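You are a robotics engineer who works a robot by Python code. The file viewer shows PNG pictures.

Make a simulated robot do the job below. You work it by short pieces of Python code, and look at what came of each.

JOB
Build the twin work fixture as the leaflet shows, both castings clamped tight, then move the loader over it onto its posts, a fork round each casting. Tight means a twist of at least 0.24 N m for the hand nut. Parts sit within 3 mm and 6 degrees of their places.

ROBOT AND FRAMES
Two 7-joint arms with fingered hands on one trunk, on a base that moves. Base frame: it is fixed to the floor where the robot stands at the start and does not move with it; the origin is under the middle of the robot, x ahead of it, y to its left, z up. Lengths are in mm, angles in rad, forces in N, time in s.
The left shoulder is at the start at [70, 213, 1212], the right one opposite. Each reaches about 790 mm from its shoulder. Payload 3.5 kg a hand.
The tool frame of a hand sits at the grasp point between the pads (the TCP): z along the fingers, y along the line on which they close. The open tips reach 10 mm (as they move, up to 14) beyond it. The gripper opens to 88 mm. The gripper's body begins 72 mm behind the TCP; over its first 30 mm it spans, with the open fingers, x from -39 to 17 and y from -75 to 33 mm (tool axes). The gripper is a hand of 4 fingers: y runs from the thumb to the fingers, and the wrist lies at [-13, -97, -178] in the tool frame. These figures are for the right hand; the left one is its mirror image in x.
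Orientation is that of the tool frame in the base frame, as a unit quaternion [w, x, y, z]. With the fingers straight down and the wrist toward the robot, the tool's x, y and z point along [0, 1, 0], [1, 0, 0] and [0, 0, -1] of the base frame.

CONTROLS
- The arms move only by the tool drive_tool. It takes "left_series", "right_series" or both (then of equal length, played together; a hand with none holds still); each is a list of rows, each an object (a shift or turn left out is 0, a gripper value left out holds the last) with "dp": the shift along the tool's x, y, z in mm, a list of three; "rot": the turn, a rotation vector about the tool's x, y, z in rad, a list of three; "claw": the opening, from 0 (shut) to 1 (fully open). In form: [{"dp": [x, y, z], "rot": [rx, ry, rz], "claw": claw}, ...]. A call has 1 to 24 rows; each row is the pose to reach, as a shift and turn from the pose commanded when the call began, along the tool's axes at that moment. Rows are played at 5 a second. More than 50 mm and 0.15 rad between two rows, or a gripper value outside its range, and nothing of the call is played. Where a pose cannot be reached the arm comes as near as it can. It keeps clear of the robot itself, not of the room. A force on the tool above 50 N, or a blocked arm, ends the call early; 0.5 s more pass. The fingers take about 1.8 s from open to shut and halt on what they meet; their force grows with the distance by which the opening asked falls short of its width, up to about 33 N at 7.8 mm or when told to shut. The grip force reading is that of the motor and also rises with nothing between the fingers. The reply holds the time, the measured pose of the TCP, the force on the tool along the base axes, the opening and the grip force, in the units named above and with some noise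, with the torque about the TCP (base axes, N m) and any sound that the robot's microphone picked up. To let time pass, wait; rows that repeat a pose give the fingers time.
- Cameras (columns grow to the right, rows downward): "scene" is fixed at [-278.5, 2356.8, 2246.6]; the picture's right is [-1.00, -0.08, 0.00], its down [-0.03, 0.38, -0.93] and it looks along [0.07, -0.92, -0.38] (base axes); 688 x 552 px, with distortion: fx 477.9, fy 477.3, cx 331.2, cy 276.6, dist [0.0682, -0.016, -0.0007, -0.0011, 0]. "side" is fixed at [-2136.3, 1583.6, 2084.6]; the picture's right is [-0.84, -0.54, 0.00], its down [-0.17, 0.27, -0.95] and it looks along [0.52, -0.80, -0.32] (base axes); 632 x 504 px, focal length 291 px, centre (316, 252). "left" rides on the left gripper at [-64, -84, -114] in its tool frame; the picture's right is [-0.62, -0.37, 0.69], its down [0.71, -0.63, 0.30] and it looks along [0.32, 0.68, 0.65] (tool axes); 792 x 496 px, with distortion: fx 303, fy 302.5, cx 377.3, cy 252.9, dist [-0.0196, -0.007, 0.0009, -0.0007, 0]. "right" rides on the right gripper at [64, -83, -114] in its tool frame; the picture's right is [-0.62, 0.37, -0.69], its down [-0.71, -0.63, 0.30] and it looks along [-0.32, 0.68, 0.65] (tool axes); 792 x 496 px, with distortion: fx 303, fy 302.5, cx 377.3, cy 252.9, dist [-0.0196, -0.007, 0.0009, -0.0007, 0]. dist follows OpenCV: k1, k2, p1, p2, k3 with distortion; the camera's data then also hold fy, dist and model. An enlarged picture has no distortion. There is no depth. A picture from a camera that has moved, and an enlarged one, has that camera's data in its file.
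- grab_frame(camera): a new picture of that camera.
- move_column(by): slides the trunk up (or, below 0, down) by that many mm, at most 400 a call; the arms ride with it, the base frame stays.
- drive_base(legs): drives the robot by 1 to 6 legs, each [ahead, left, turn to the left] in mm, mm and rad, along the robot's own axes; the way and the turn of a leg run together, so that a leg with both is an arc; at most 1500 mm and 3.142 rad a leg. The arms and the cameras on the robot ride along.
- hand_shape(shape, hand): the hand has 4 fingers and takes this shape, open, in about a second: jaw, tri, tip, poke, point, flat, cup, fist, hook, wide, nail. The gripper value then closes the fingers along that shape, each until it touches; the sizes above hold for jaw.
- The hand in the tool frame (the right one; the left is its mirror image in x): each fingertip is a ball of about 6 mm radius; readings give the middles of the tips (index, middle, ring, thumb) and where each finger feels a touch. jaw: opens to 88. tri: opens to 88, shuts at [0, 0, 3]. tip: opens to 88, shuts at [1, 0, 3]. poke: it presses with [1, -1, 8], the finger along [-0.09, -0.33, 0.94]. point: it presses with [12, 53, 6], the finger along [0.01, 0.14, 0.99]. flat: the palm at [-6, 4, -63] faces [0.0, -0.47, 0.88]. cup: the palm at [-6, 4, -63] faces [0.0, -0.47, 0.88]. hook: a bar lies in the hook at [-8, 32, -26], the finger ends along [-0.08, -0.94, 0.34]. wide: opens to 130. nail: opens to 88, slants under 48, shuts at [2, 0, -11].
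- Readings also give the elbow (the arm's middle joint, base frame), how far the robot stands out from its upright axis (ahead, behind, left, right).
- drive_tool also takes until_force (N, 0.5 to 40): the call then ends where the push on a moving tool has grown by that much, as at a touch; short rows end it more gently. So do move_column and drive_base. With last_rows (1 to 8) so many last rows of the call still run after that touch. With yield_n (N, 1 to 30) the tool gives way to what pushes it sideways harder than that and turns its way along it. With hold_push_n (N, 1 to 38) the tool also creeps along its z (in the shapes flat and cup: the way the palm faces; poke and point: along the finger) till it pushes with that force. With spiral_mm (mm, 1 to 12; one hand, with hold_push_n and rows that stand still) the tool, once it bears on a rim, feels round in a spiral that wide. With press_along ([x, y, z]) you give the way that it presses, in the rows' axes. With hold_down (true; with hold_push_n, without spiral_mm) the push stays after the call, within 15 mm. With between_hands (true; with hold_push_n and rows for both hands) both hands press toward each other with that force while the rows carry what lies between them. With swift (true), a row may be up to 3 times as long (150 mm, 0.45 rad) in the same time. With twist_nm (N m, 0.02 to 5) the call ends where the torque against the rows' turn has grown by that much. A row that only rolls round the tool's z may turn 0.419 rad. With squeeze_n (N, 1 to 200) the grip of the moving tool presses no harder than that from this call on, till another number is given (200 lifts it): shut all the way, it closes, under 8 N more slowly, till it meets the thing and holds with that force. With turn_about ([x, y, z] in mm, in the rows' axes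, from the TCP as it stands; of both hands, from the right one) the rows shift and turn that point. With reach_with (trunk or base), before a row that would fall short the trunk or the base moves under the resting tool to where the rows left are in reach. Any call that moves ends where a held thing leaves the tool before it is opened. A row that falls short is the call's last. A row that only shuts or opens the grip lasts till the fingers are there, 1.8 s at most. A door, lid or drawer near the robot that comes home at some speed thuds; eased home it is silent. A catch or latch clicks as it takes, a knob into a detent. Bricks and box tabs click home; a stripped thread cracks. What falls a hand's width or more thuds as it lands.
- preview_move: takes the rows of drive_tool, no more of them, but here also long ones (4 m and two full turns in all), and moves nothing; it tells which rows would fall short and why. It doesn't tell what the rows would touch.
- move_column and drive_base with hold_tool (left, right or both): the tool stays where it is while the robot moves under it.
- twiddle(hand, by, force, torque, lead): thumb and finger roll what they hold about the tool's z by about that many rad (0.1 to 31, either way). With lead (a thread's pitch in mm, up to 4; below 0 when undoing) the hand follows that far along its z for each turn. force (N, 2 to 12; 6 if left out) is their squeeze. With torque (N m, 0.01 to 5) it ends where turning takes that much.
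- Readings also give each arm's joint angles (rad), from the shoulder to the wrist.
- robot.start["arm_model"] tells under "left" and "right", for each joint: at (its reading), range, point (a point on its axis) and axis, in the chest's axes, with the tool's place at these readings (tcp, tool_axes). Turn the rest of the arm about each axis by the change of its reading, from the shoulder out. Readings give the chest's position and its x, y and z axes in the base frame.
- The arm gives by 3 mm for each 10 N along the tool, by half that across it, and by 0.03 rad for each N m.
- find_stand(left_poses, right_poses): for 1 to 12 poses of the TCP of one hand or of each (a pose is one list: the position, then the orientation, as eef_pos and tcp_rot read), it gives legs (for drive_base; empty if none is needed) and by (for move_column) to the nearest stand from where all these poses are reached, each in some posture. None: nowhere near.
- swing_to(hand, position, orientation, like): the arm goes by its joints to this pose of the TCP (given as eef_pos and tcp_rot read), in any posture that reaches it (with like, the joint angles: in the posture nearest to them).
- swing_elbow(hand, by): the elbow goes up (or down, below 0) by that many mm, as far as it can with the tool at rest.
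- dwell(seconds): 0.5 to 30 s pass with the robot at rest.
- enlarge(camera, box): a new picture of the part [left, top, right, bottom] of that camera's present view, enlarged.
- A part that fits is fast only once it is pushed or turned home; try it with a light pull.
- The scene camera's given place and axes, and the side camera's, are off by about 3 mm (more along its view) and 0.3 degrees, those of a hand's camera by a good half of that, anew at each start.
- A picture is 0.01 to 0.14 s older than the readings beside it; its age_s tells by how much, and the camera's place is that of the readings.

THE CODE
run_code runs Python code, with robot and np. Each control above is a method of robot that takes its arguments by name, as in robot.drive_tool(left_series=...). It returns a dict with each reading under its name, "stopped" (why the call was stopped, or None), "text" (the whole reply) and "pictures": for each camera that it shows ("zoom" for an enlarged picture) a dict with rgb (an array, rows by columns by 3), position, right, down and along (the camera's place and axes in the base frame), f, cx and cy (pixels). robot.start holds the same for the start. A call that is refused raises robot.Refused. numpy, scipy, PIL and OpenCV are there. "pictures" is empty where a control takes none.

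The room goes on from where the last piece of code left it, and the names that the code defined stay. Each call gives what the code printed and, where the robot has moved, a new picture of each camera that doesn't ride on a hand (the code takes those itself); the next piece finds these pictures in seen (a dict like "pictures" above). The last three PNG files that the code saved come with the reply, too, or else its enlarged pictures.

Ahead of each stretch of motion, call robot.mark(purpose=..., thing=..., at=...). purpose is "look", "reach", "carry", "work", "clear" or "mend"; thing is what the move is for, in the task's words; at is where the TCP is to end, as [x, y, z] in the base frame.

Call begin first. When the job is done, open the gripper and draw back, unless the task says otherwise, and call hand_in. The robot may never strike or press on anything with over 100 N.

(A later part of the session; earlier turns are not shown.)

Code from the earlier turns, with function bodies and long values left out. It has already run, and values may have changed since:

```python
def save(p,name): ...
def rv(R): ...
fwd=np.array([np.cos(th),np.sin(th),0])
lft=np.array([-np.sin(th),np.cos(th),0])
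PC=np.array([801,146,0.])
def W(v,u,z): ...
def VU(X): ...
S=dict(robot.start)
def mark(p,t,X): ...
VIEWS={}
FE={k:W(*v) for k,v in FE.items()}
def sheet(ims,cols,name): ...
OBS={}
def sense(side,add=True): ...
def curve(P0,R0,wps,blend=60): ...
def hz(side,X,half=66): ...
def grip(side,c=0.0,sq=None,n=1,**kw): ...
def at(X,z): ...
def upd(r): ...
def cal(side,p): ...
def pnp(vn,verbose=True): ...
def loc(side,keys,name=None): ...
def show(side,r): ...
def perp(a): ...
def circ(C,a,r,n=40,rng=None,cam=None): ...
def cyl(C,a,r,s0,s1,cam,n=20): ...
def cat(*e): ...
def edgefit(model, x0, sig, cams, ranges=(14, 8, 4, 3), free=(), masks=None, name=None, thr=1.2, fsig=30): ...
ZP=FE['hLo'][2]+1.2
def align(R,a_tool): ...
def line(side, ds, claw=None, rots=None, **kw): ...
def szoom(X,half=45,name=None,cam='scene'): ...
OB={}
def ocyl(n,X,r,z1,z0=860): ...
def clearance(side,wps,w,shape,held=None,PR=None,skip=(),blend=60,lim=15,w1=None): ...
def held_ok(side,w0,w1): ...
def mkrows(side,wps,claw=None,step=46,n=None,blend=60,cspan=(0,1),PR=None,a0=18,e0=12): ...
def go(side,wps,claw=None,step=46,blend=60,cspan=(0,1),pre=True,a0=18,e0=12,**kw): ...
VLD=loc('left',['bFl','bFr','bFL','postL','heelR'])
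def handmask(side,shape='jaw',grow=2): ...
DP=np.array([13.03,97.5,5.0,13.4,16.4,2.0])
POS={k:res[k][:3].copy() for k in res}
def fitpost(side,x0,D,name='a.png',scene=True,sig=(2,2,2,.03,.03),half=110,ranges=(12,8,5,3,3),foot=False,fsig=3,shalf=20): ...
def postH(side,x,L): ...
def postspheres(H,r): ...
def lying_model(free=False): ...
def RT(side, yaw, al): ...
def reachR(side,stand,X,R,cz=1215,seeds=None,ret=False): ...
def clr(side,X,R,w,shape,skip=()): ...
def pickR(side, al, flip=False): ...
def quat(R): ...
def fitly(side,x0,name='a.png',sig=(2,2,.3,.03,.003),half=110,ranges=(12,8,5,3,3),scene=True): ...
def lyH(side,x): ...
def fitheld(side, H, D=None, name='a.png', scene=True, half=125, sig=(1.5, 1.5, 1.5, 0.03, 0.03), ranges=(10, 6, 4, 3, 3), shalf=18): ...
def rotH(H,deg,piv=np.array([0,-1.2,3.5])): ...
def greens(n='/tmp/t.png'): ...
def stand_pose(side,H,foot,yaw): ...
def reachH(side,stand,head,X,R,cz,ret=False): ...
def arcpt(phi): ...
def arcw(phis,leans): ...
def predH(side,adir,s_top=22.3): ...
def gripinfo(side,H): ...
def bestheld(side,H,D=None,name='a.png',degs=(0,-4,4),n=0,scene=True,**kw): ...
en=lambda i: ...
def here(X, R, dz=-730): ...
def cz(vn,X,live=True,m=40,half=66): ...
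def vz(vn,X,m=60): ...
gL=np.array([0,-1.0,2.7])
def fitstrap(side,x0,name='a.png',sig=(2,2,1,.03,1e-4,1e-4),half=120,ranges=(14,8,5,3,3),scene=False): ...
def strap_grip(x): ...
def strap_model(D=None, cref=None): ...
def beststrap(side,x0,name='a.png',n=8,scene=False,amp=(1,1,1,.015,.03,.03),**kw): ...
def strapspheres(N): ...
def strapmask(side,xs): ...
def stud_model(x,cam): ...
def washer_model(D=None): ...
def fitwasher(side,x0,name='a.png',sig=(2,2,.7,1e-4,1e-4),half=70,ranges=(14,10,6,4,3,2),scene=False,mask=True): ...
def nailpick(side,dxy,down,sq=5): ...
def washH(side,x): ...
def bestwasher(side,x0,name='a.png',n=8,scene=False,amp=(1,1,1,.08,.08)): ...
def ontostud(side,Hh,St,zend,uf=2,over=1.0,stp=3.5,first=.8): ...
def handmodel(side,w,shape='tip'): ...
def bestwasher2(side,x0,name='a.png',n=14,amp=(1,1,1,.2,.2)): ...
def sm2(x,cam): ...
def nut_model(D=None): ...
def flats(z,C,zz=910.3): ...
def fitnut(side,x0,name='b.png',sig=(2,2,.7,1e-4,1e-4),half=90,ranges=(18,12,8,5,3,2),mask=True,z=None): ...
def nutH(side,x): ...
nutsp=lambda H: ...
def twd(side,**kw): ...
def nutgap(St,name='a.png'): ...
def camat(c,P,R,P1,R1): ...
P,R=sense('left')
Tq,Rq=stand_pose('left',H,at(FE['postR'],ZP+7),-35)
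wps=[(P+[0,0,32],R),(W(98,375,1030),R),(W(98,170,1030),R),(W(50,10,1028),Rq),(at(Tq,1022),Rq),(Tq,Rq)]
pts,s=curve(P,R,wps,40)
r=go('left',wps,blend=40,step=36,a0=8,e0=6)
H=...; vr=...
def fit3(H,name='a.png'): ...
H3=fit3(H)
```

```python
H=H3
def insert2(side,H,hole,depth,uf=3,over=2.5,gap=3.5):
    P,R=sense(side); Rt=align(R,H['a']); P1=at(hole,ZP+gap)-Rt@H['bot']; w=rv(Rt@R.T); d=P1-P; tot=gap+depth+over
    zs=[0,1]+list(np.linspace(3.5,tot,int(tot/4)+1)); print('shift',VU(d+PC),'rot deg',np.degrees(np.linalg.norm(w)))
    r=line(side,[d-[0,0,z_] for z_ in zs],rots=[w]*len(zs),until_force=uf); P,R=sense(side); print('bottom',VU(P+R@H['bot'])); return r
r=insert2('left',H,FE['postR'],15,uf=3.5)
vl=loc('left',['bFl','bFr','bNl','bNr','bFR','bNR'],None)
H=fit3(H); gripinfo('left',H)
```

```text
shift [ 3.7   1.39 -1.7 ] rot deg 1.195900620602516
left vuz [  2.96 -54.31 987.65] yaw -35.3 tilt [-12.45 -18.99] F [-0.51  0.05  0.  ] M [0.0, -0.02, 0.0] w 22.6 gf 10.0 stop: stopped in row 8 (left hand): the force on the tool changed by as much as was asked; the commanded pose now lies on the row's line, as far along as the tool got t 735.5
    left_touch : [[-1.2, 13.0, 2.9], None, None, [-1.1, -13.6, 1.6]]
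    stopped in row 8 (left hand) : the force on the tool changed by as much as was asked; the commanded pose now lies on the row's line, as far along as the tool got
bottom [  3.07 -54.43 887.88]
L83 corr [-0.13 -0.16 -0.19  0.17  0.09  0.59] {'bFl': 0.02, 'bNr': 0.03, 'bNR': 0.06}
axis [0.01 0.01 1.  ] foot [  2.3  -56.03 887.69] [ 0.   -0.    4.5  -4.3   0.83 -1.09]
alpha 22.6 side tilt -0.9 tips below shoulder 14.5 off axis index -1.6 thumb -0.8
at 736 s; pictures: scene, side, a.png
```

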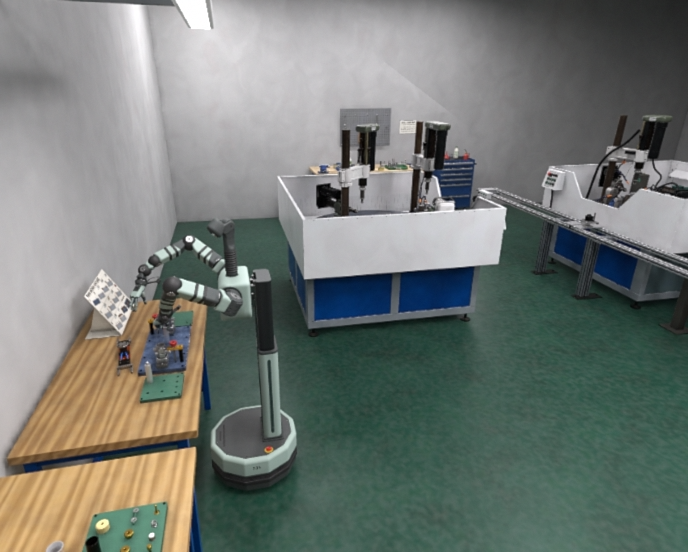

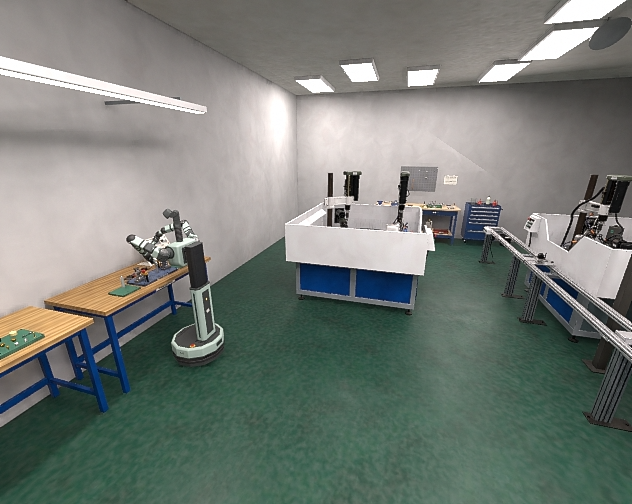

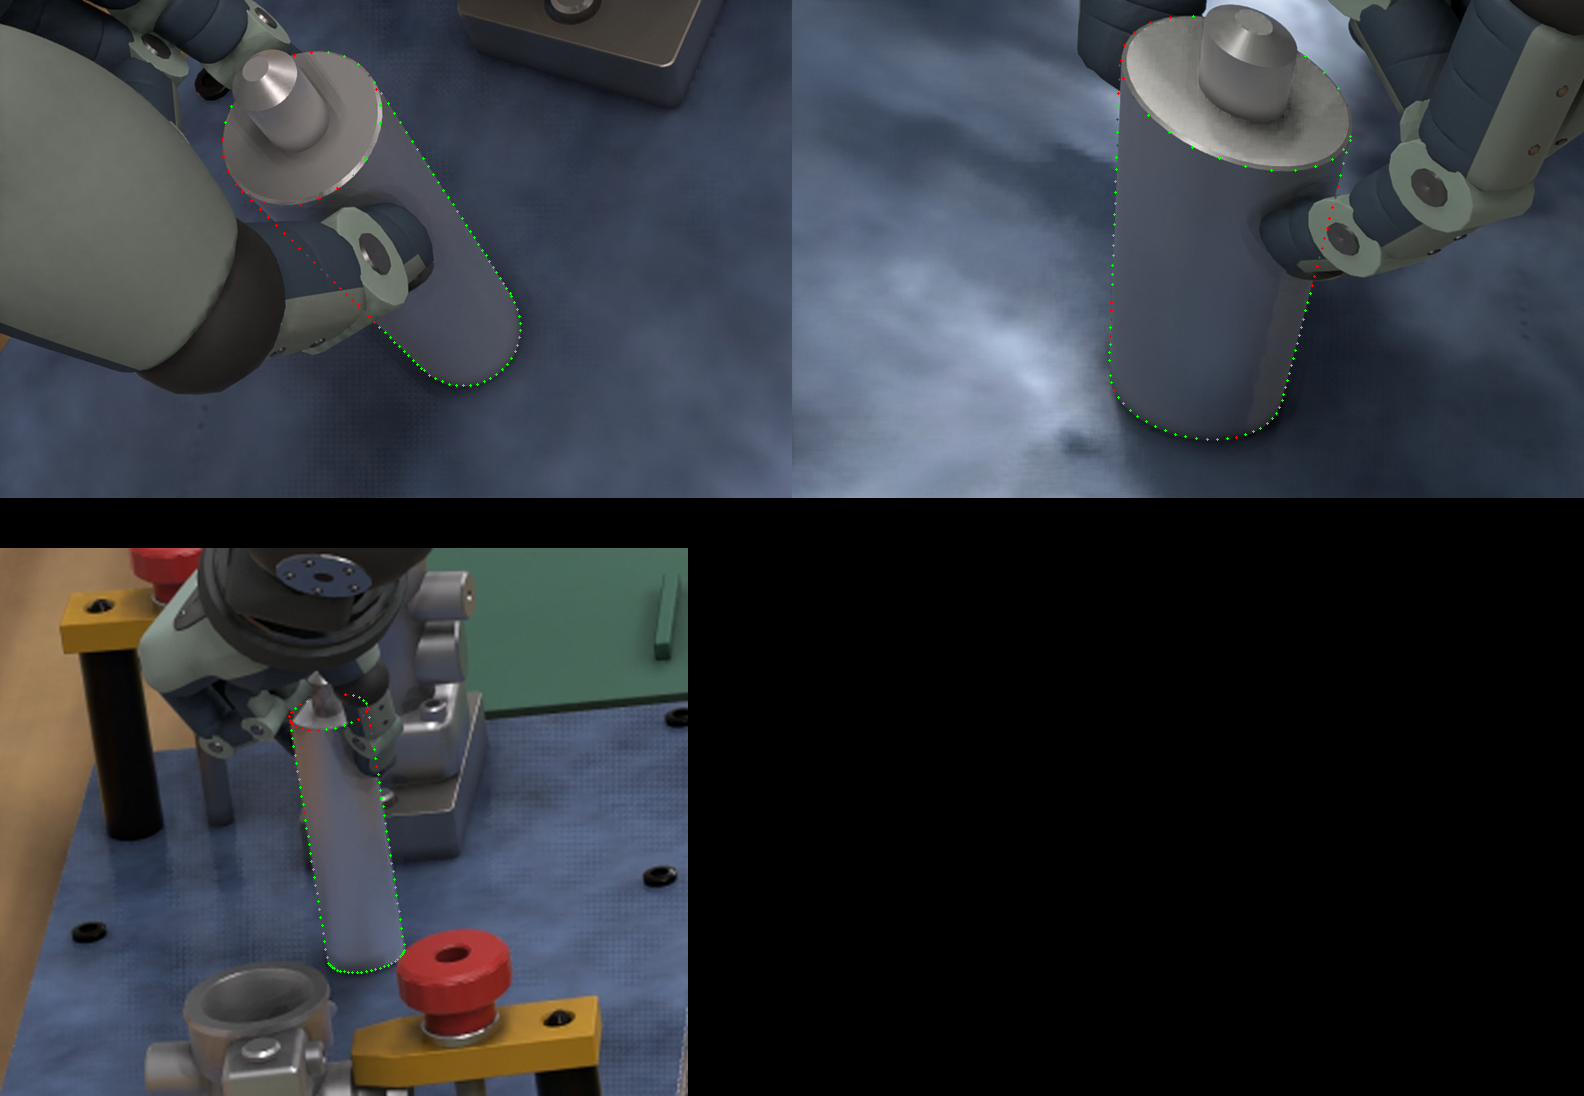

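```python
P,R=sense('left'); mark('clear','post',P+[0,0,55])
r=grip('left',41/88)
ocyl('postRp',FE['postR'],13,999.8); ocyl('postRpin',FE['postR'],5,1016.2); ocyl('post1',POS['post1'],13,995.6); ocyl('pin1',POS['post1'],5,1012)
P,R=sense('left'); X1=POS['post1'][:3]+1.2*fwd; Rp=RT('left',-30,25); Tp=at(X1,995.4-20)-Rp@gL
wps=[(P+[0,0,55]+6*at(R[:,0],0),R),(W(45,100,1060),Rp),(at(Tp,1052)+6*at(Rp[:,0],0),Rp),(Tp+[0,0,22],Rp)]
clearance('left',wps+[(Tp,Rp)],41,'tip',blend=35)
mark('reach','post',Tp)
r=go('left',wps,blend=35,step=46,a0=10,e0=10)
x1=fitpost('left',np.r_[X1[:2],995.5,0,0],DP,'a.png',sig=(2,2,1.5,.005,.005),half=125)
z=hz('right',at(FE['postR'],960),95); save(z,'b.png')
```

```text
left vuz [  2.9  -54.27 987.67] yaw -35.3 tilt [-12.43 -19.  ] F [-0.3  -0.64  0.  ] M [0.02, 0.01, 0.02] w 40.3 gf 0.1 stop: None t 737.1
    left_mean force : [-0.09, -0.09, 0.05]
[[-0.3, 26.0, 3.5], [7.5, -3.2, -40.2], [20.9, -6.2, -46.6], [0.5, -27.6, 2.4]]
clearance {'postRp': (6.4, '0%', [-2, -27, -9]), 'postRpin': (7.8, '0%', [7, 6, -30]), 'pin1': (9.3, '100%', [7, 6, -30]), 'post1': (3.3, '100%', [7, 6, -30])}
left vuz [ 50.17 317.23 999.04] yaw -30.0 tilt [-12.26 -20.92] F [0.03 0.1  0.4 ] M [0.02, 0.01, 0.02] w 40.4 gf 0.0 stop: None t 740.9
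post shoulder [ 48.57 316.39 995.91] lean v,u [-0.01  0.03] foot [ 48.58 316.34 898.41] sd [0.14 0.04 0.24] [0.03 0.04] [3.16 2.06]
at 741 s; pictures: scene, side, a.png, b.png
```

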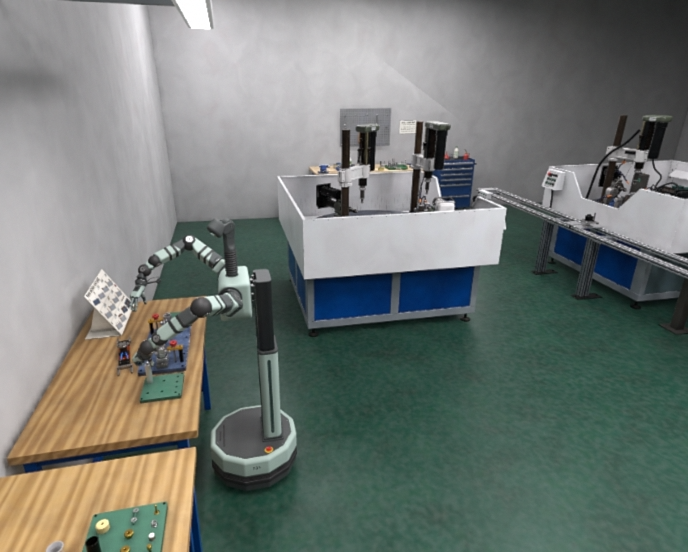

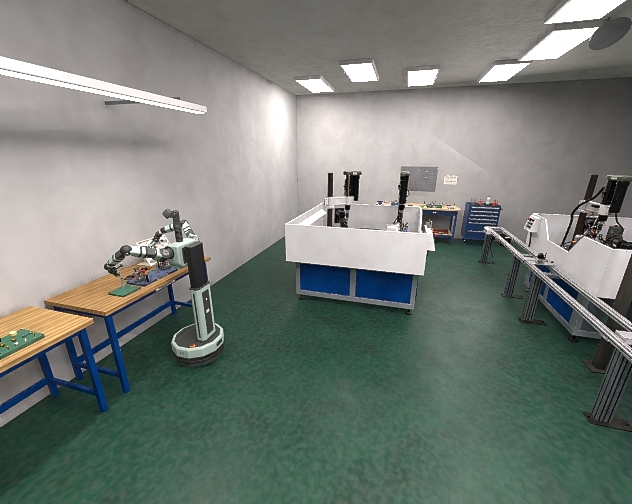

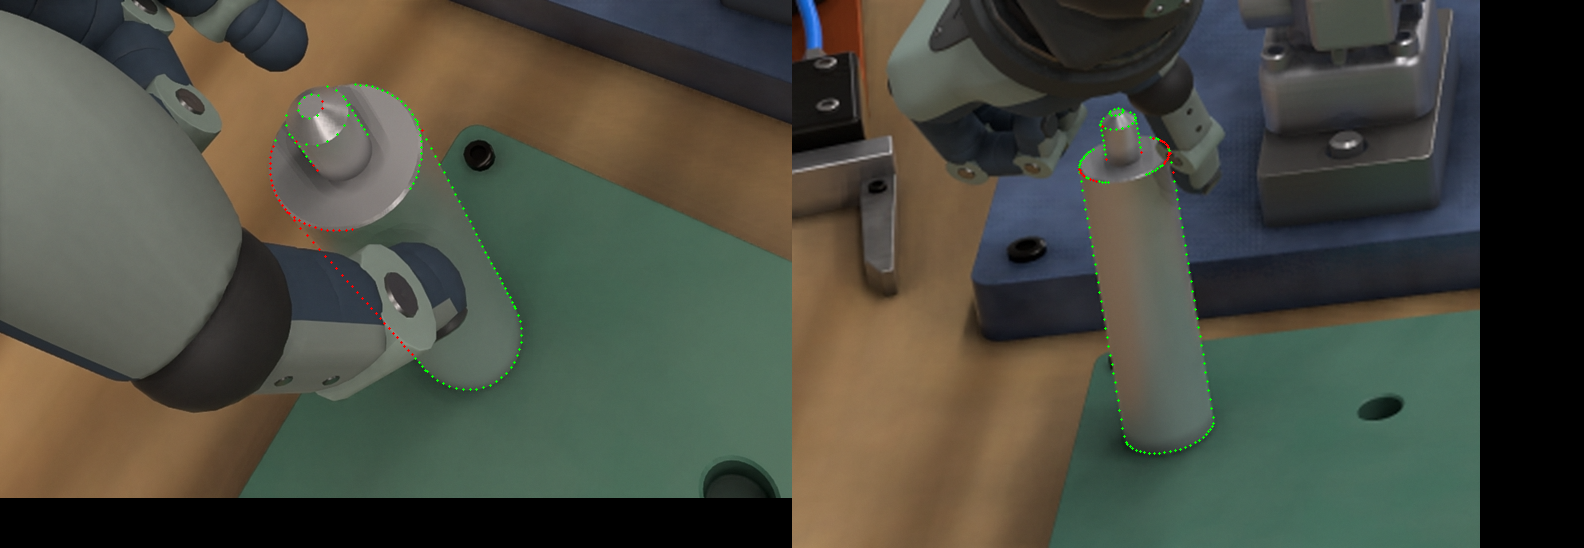

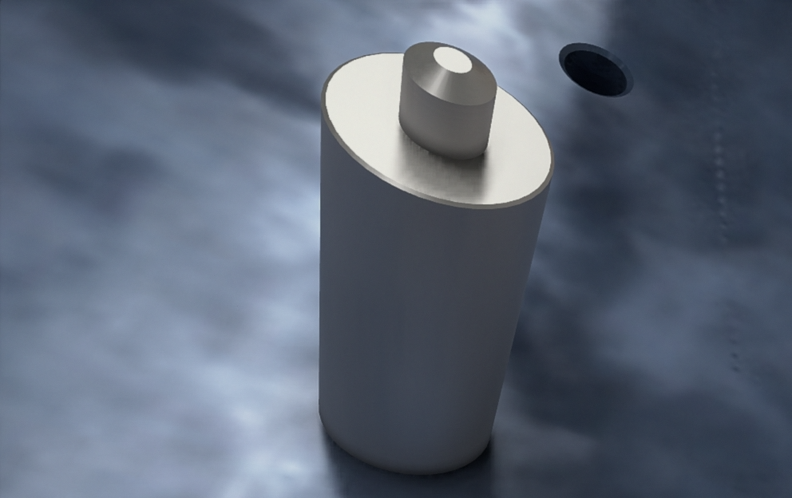

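```python
Tp=at(x1[:3],x1[2]-19)-Rp@np.array([-0.2,-0.6,2.6])
mark('reach','post',Tp)
r=go('left',[(Tp,Rp)],step=10,a0=7,e0=5)
x1=fitpost('left',x1,DP,'a.png',sig=(2,2,1.5,.005,.005),half=125); H=postH('left',x1,112.5); gripinfo('left',H); P,R=sense('left')
g_=R.T@(at(x1[:3],x1[2]-19)-P); e_=g_-np.array([-0.2,-0.6,2.6]); e_-=H['a']*(e_@H['a']); print('grip pt in tool',g_,'trim',e_)
assert np.linalg.norm(e_)<2.5
dp=[float(v) for v in e_*.9]
r=upd(robot.drive_tool(left_series=[{'dp':dp,'claw':34/88},{'dp':dp,'claw':0.0}],squeeze_n=10)); show('left',r); print(S['left_fingertips'])
x1=fitpost('left',x1,DP,None,sig=(1.5,1.5,1,.02,.02),half=125,scene=False); H=postH('left',x1,97.5+15); gripinfo('left',H); H0=H
for k in ('post1','pin1'): OB.pop(k,None)
P,R=sense('left'); Tq,Rq=stand_pose('left',H,at(FE['postL'],ZP+8),-35)
wps=[(P+[0,0,45],R),(W(92,260,1030),R),(W(85,130,1030),Rq),(at(Tq,1024),Rq),(Tq,Rq)]
clearance('left',wps,22,'tip',held=postspheres(H,13),blend=40,skip=('trayL',),lim=25)
rows=mkrows('left',wps,None,36,None,40,a0=5,e0=6); pv=robot.preview_move(left_series=rows); print(len(rows),pv['text'][:200])
```

```text
left vuz [ 49.26 318.76 980.81] yaw -30.1 tilt [-12.16 -20.81] F [ 0.32  0.01 -0.3 ] M [0.02, -0.01, 0.0] w 40.4 gf 0.0 stop: None t 741.9
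post shoulder [ 48.14 318.65 996.88] lean v,u [-0.29 -0.04] foot [ 48.64 318.71 899.39] sd [0.14 0.04 0.21] [0.04 0.05] [4.46 0.76]
alpha 25.1 side tilt 0.3 tips below shoulder 18.8 off axis index -1.1 thumb 0.0
grip pt in tool [ 0.64 -0.91  2.93] trim [ 0.56 -0.31 -0.26]
left vuz [ 48.46 319.58 980.52] yaw -30.1 tilt [-12.27 -20.78] F [-0.49 -0.9  -0.7 ] M [0.02, 0.04, -0.01] w 22.2 gf 9.7 stop: None t 743.5
    left_touch : [[0.1, 11.7, 3.6], None, None, [-1.8, -13.8, 1.4]]
[[-1.0, 15.7, 3.1], [6.7, -2.9, -41.7], [21.4, -6.2, -48.2], [-0.6, -17.7, 2.0]]
post shoulder [ 46.24 319.18 997.  ] lean v,u [-1.23  0.45] foot [ 48.32 318.41 899.52] sd [0.18 0.05 0.25] [0.04 0.07] []
alpha 25.1 side tilt 1.5 tips below shoulder 18.5 off axis index -0.8 thumb -0.0
clearance {'bench': (6.5, '0%', 'held'), 'plate': (8.0, '100%', 'held')}
15 every row is in reach
left fingertips at the last pose, as now bent (base frame): [[804.0, 193.0, 1003.0], [795.0, 224.0, 1041.0], [797.0, 239.0, 1040.0], [773.0, 205.0, 1004.0]]
at 743 s; pictures: scene, side, a.png
```

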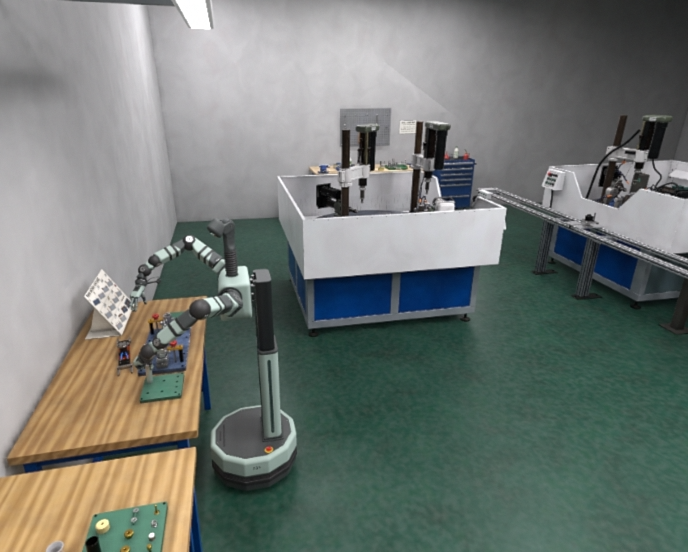

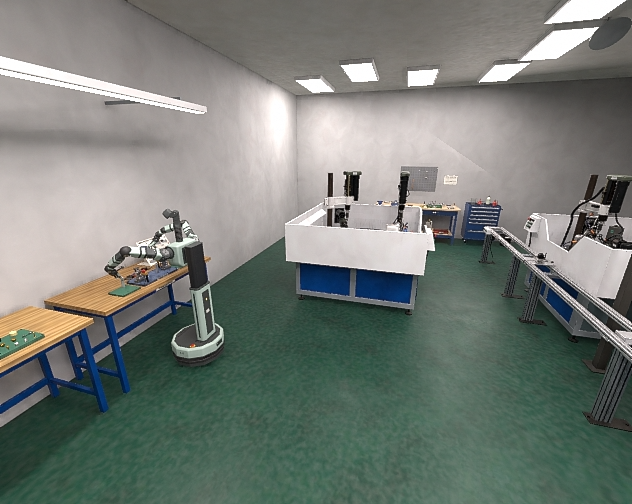

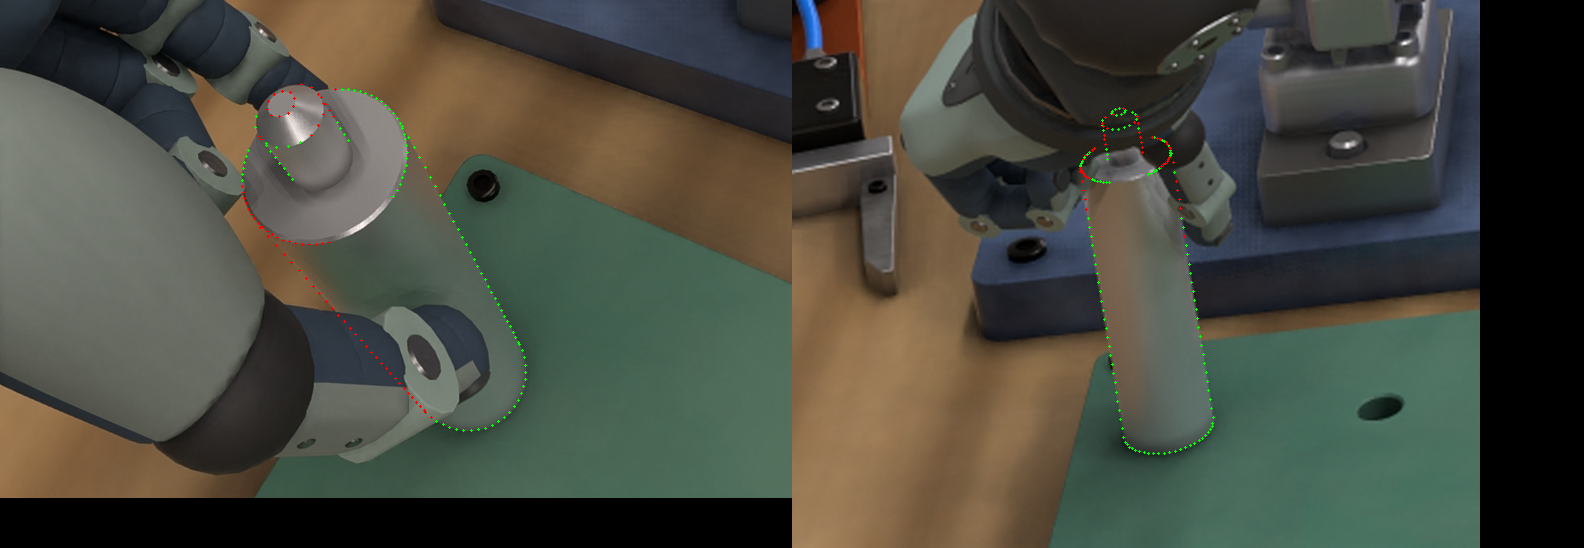

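```python
mark('carry','post',Tq)
r=line('left',[[0,0,z_] for z_ in (3,9,16,22)]); print(S['left_fingertips'])
H=bestheld('left',H,DP,'b.png',scene=False,degs=(0,-2,2)); assert held_ok('left',18,27) and abs(H['top'][2]-H0['top'][2])<2.5
P,R=sense('left'); Tq,Rq=stand_pose('left',H,at(FE['postL'],ZP+9),-35)
wps=[(W(92,270,1028),R),(W(85,130,1030),Rq),(at(Tq,1024),Rq),(Tq,Rq)]
c_=clearance('left',wps,22,'tip',held=postspheres(H,13),blend=40,lim=25); assert c_>4
r=go('left',wps,blend=40,step=34,a0=8,e0=6); print(S['left_fingertips'])
if r['stopped'] is None:
    vl=loc('left',['bFl','bFr','bNl','bNr','bFR','bNR'],None)
    vr=loc('right',['bFl','bFr','bFR','bFL'],None)
    H=bestheld('left',H,DP,'b.png',scene=True,degs=(0,-2,2)); H=fit3(H)
```

```text
left vuz [  49.15  318.36 1000.69] yaw -30.2 tilt [-12.36 -20.91] F [ 0.52 -0.68 -1.3 ] M [0.0, 0.01, 0.02] w 20.1 gf 9.8 stop: None t 744.7
    left_touch : [[-0.4, 11.5, 2.5], None, None, [0.8, -14.3, 2.1]]
[[-1.0, 15.7, 3.1], [6.8, -1.2, -49.3], [21.9, -4.9, -53.8], [-0.6, -17.7, 2.0]]
[365, 365, 364]
mid [ 48.11 317.33 967.85] axis(v,u,z) [-0.02  0.01  1.  ] foot [ 49.09 316.7  904.11] | in tool: mid [12.65 -0.27 30.35] d [0.2  0.25 0.56] turn deg [ 0.23 -0.09 -0.1 ] sd [0.17 0.05 0.37] [0.06 0.08] []
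alpha 25.0 side tilt 1.2 tips below shoulder 17.9 off axis index -0.8 thumb -0.0
clearance {'trayL': (5.6, '0%', 'held'), 'plate': (9.0, '100%', 'held')}
left vuz [   6.17   56.24 1008.28] yaw -34.6 tilt [-14.55 -19.54] F [ 0.36  0.83 -1.5 ] M [0.01, 0.01, -0.01] w 20.1 gf 9.6 stop: None t 748.4
    left_touch : [[-1.3, 11.9, 3.8], None, None, [-1.8, -14.4, 2.0]]
[[-1.0, 15.7, 3.1], [6.8, -1.2, -49.3], [20.7, -2.2, -56.8], [0.0, -18.1, 2.4]]
L84 corr [ 0.38  0.34  0.09  0.43 -0.13 -0.43] {'bFr': 0.04, 'bNr': 0.03, 'bFR': 0.12, 'bNR': 0.04}
R85 corr [-1.13  0.06  2.18 -0.7  -0.16 -0.89] {'bFl': 0.11, 'bFr': 0.1, 'bFR': 0.16, 'bFL': 0.16}
[863, 810, 484]
mid [  2.93  54.99 976.5 ] axis(v,u,z) [ 0.03 -0.    1.  ] foot [  1.06  55.24 912.78] | in tool: mid [11.49 -1.08 30.01] d [-0.17 -0.81 -0.77] turn deg [ 1.64  1.36 -0.73] sd [0.14 0.05 0.29] [0.06 0.06] [ 0.93 -2.13]
alpha 24.4 side tilt -0.5 tips below shoulder 19.0 off axis index -0.3 thumb 0.9
axis [ 0.03 -0.    1.  ] foot [  1.02  55.22 912.79] [ 0.    0.   -0.81 -1.34  0.83 -1.79]
at 748 s; pictures: scene, side, t.png, b.png, a.png
```

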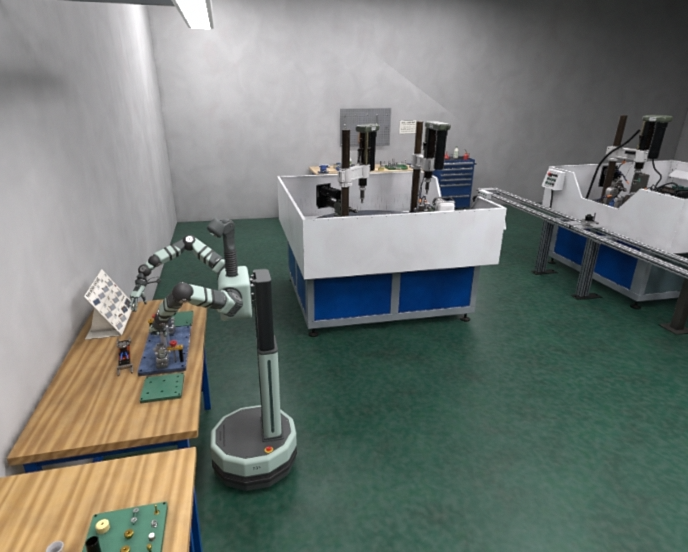

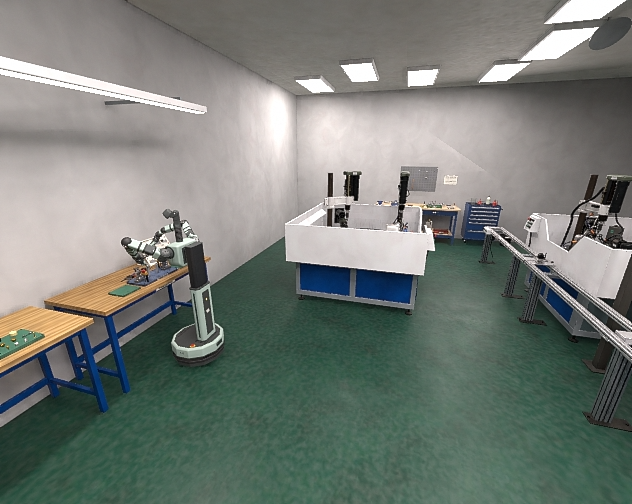

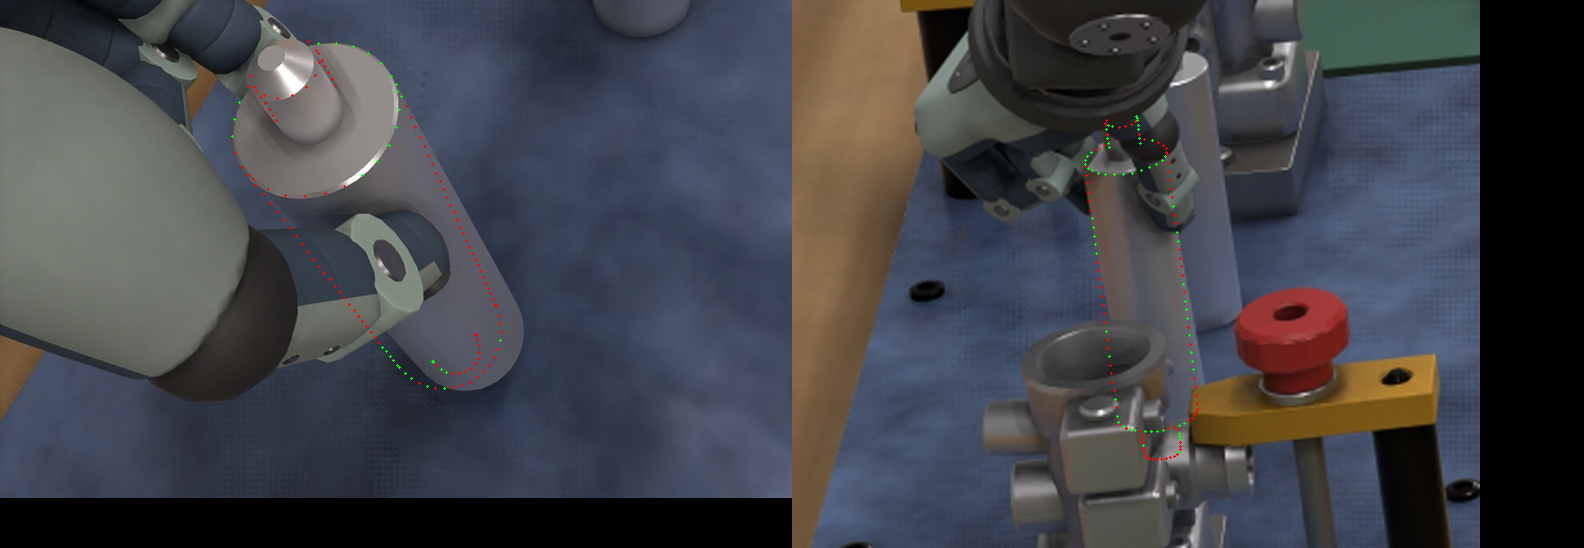

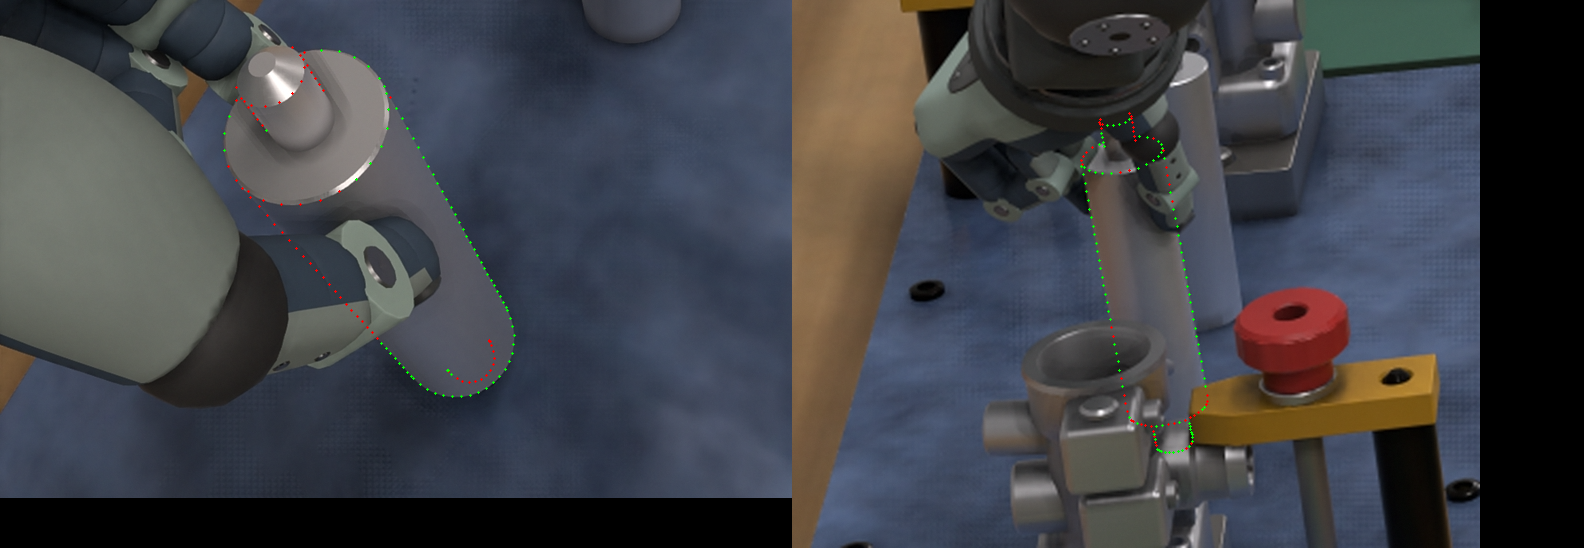

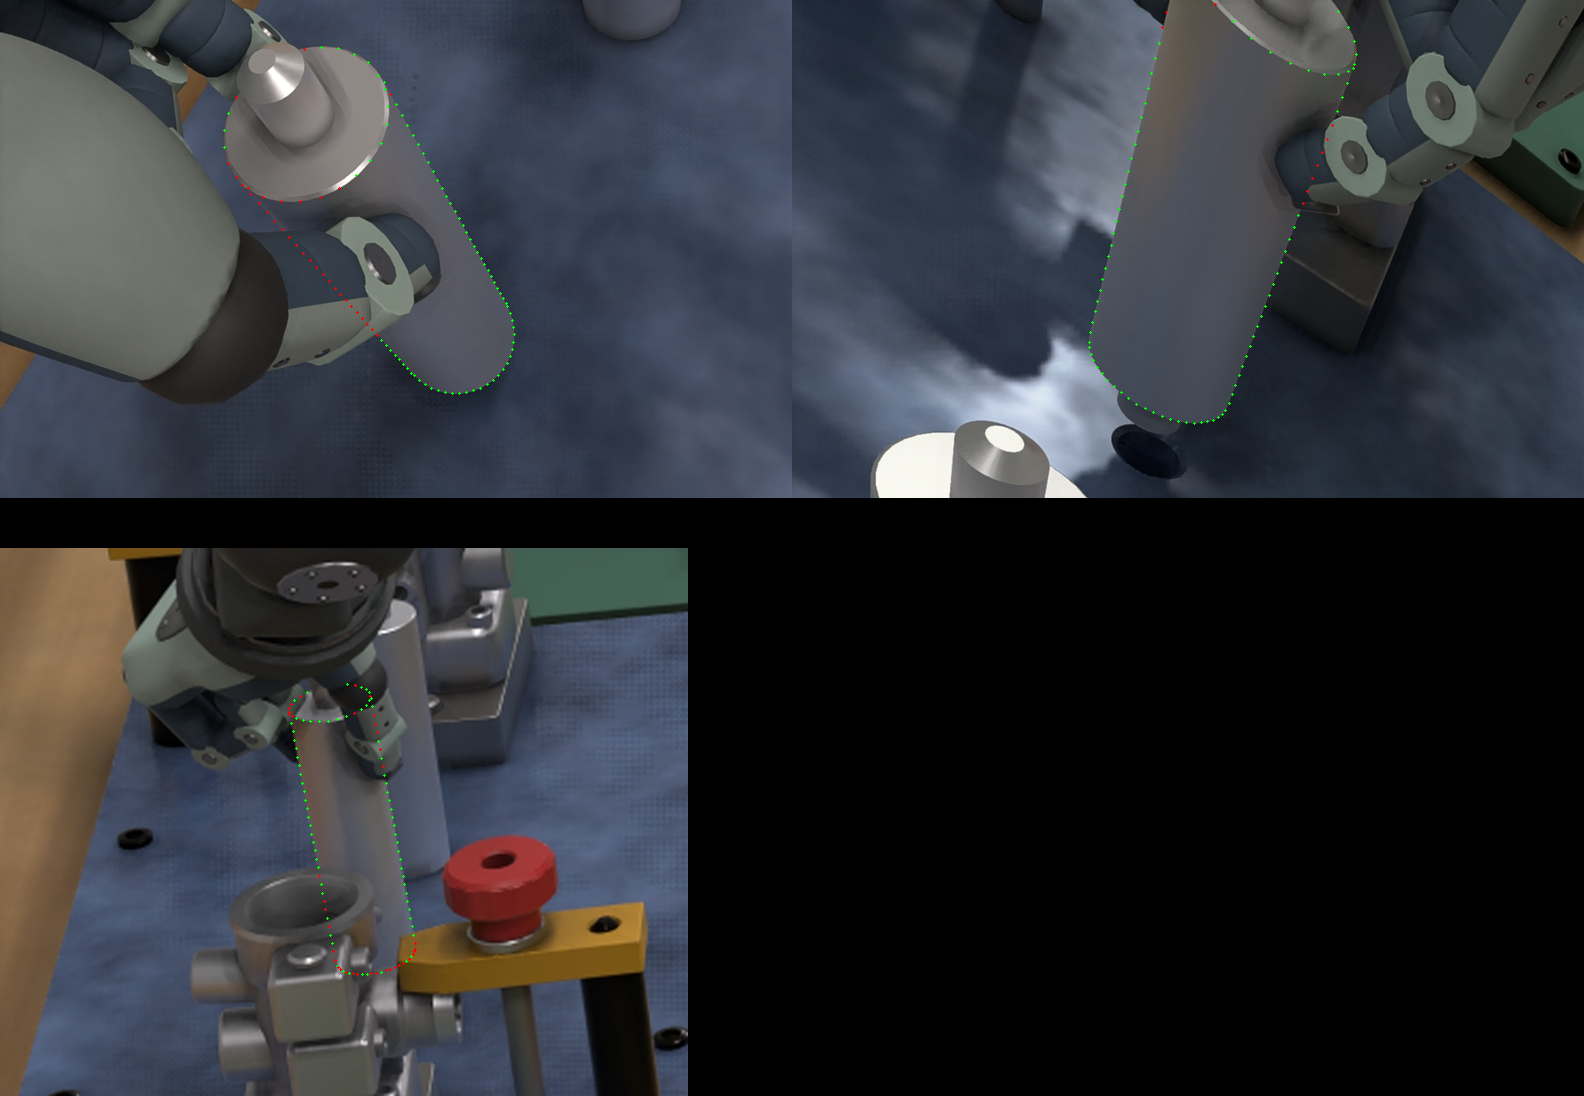

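```python
r=insert2('left',H,FE['postL'],15,uf=3.5,gap=4.5)
vl=loc('left',['bFl','bFr','bNl','bNr','bFR','bNR'],None)
H=fit3(H); gripinfo('left',H)
```

```text
shift [-0.73 -0.82 -5.92] rot deg 1.7042475473477576
left vuz [  4.69  54.38 983.76] yaw -34.6 tilt [-12.95 -19.68] F [ 0.15  0.16 -0.4 ] M [0.01, 0.01, 0.0] w 20.1 gf 9.9 stop: stopped in row 8 (left hand): the force on the tool changed by as much as was asked; the commanded pose now lies on the row's line, as far along as the tool got t 750.9
    left_touch : [[-1.4, 12.0, 2.6], None, None, [-2.1, -14.0, 1.8]]
    stopped in row 8 (left hand) : the force on the tool changed by as much as was asked; the commanded pose now lies on the row's line, as far along as the tool got
bottom [  3.07  53.37 887.94]
L86 corr [-0.62 -0.29 -0.14 -0.29  0.95  0.36] {'bFr': 0.06, 'bNr': 0.02, 'bNR': 0.06}
axis [ 0. -0.  1.] foot [  3.17  54.16 887.18] [ 0.   -0.    1.2  -0.66  1.96 -0.76]
alpha 24.3 side tilt -0.7 tips below shoulder 19.0 off axis index -0.3 thumb 0.9
at 751 s; pictures: scene, side, a.png
```

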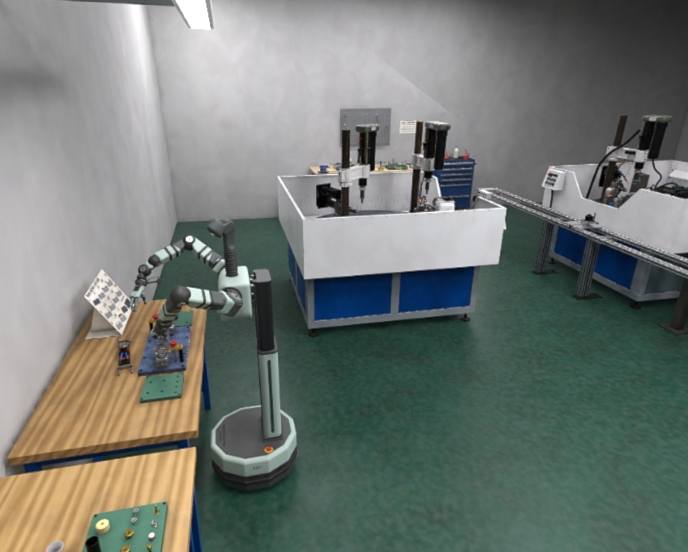

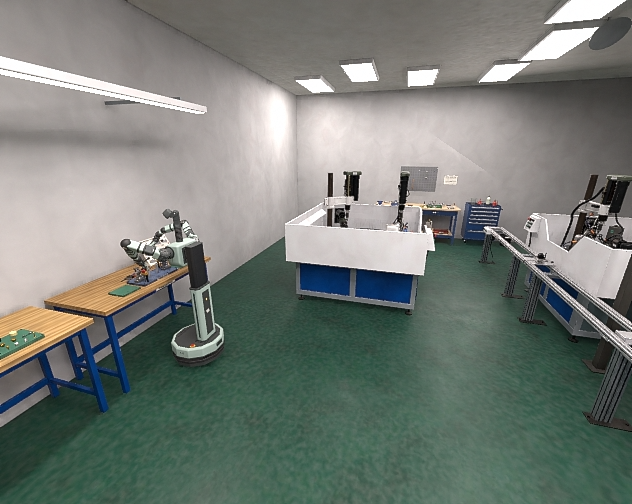

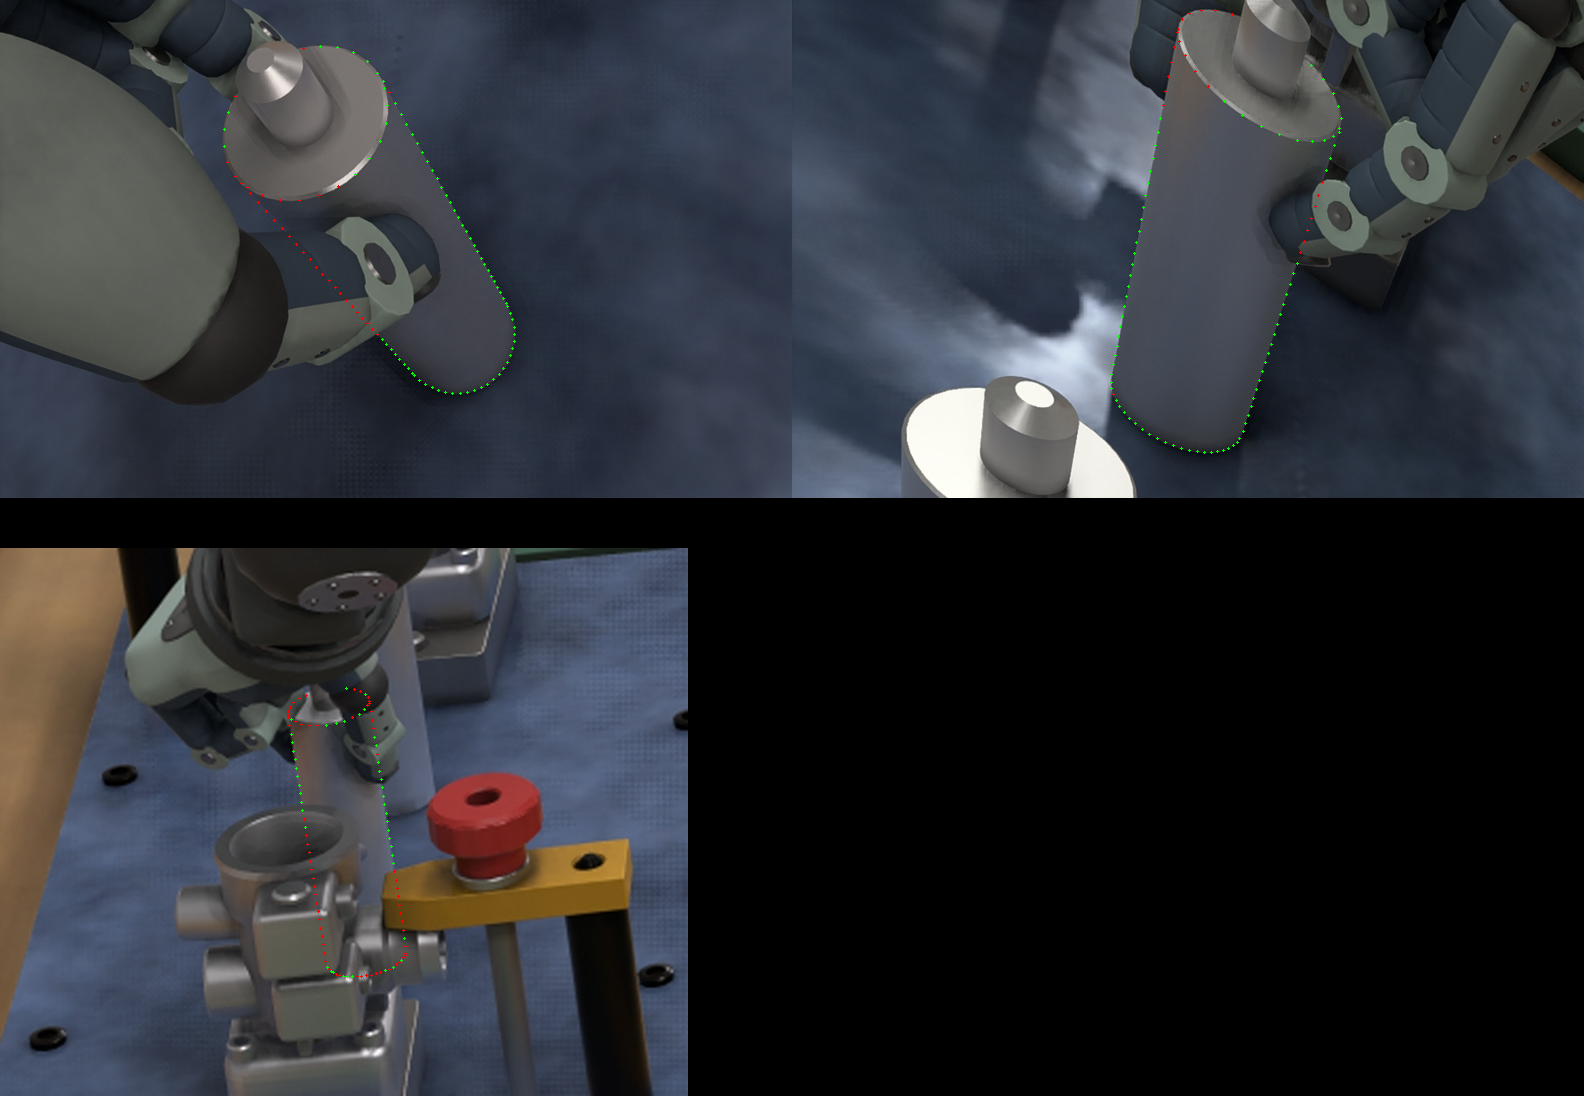

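```python
P,R=sense('left'); mark('clear','post',P+[0,0,55])
r=grip('left',41/88)
ocyl('postLp',FE['postL'],13,999.8); ocyl('postLpin',FE['postL'],5,1016.2)
sense('right'); vr=loc('right',['bFl','bFr','bFR','bFL'],None); VLR=vr
LA=np.radians(10.65); ldv=np.cos(LA)*fwd+np.sin(LA)*lft; ldu=-np.sin(LA)*fwd+np.cos(LA)*lft; LC=W(210,2,880)
ZR=[hz('right',LC+ldu*s_+[0,0,h_],hf) for s_,h_,hf in ((0,35,60),(-60,15,60),(60,15,50),(-150,10,75),(150,10,50))]
sheet([np.asarray(q['rgb']).astype(np.uint8) for q in ZR],2,'a.png')
ZV=[cal('left',q) for q in VIEWS[VLD]['zooms'][-5:]]
sheet([np.asarray(q['rgb']).astype(np.uint8) for q in ZV],2,'b.png')
```

```text
left vuz [  4.7   54.29 983.78] yaw -34.6 tilt [-12.93 -19.69] F [ 0.04 -0.22 -0.2 ] M [-0.02, -0.05, 0.01] w 41.7 gf 0.1 stop: None t 752.5
    left_mean force : [0.08, 0.15, 0.2]
[[-0.3, 26.6, 3.9], [7.2, -3.4, -39.9], [20.2, -6.3, -47.5], [-0.4, -27.5, 2.3]]
R87 corr [-1.19  0.08  2.17 -0.71 -0.18 -0.77] {'bFl': 0.15, 'bFr': 0.13, 'bFR': 0.16, 'bFL': 0.13}
at 753 s; pictures: scene, side, a.png, b.png
```

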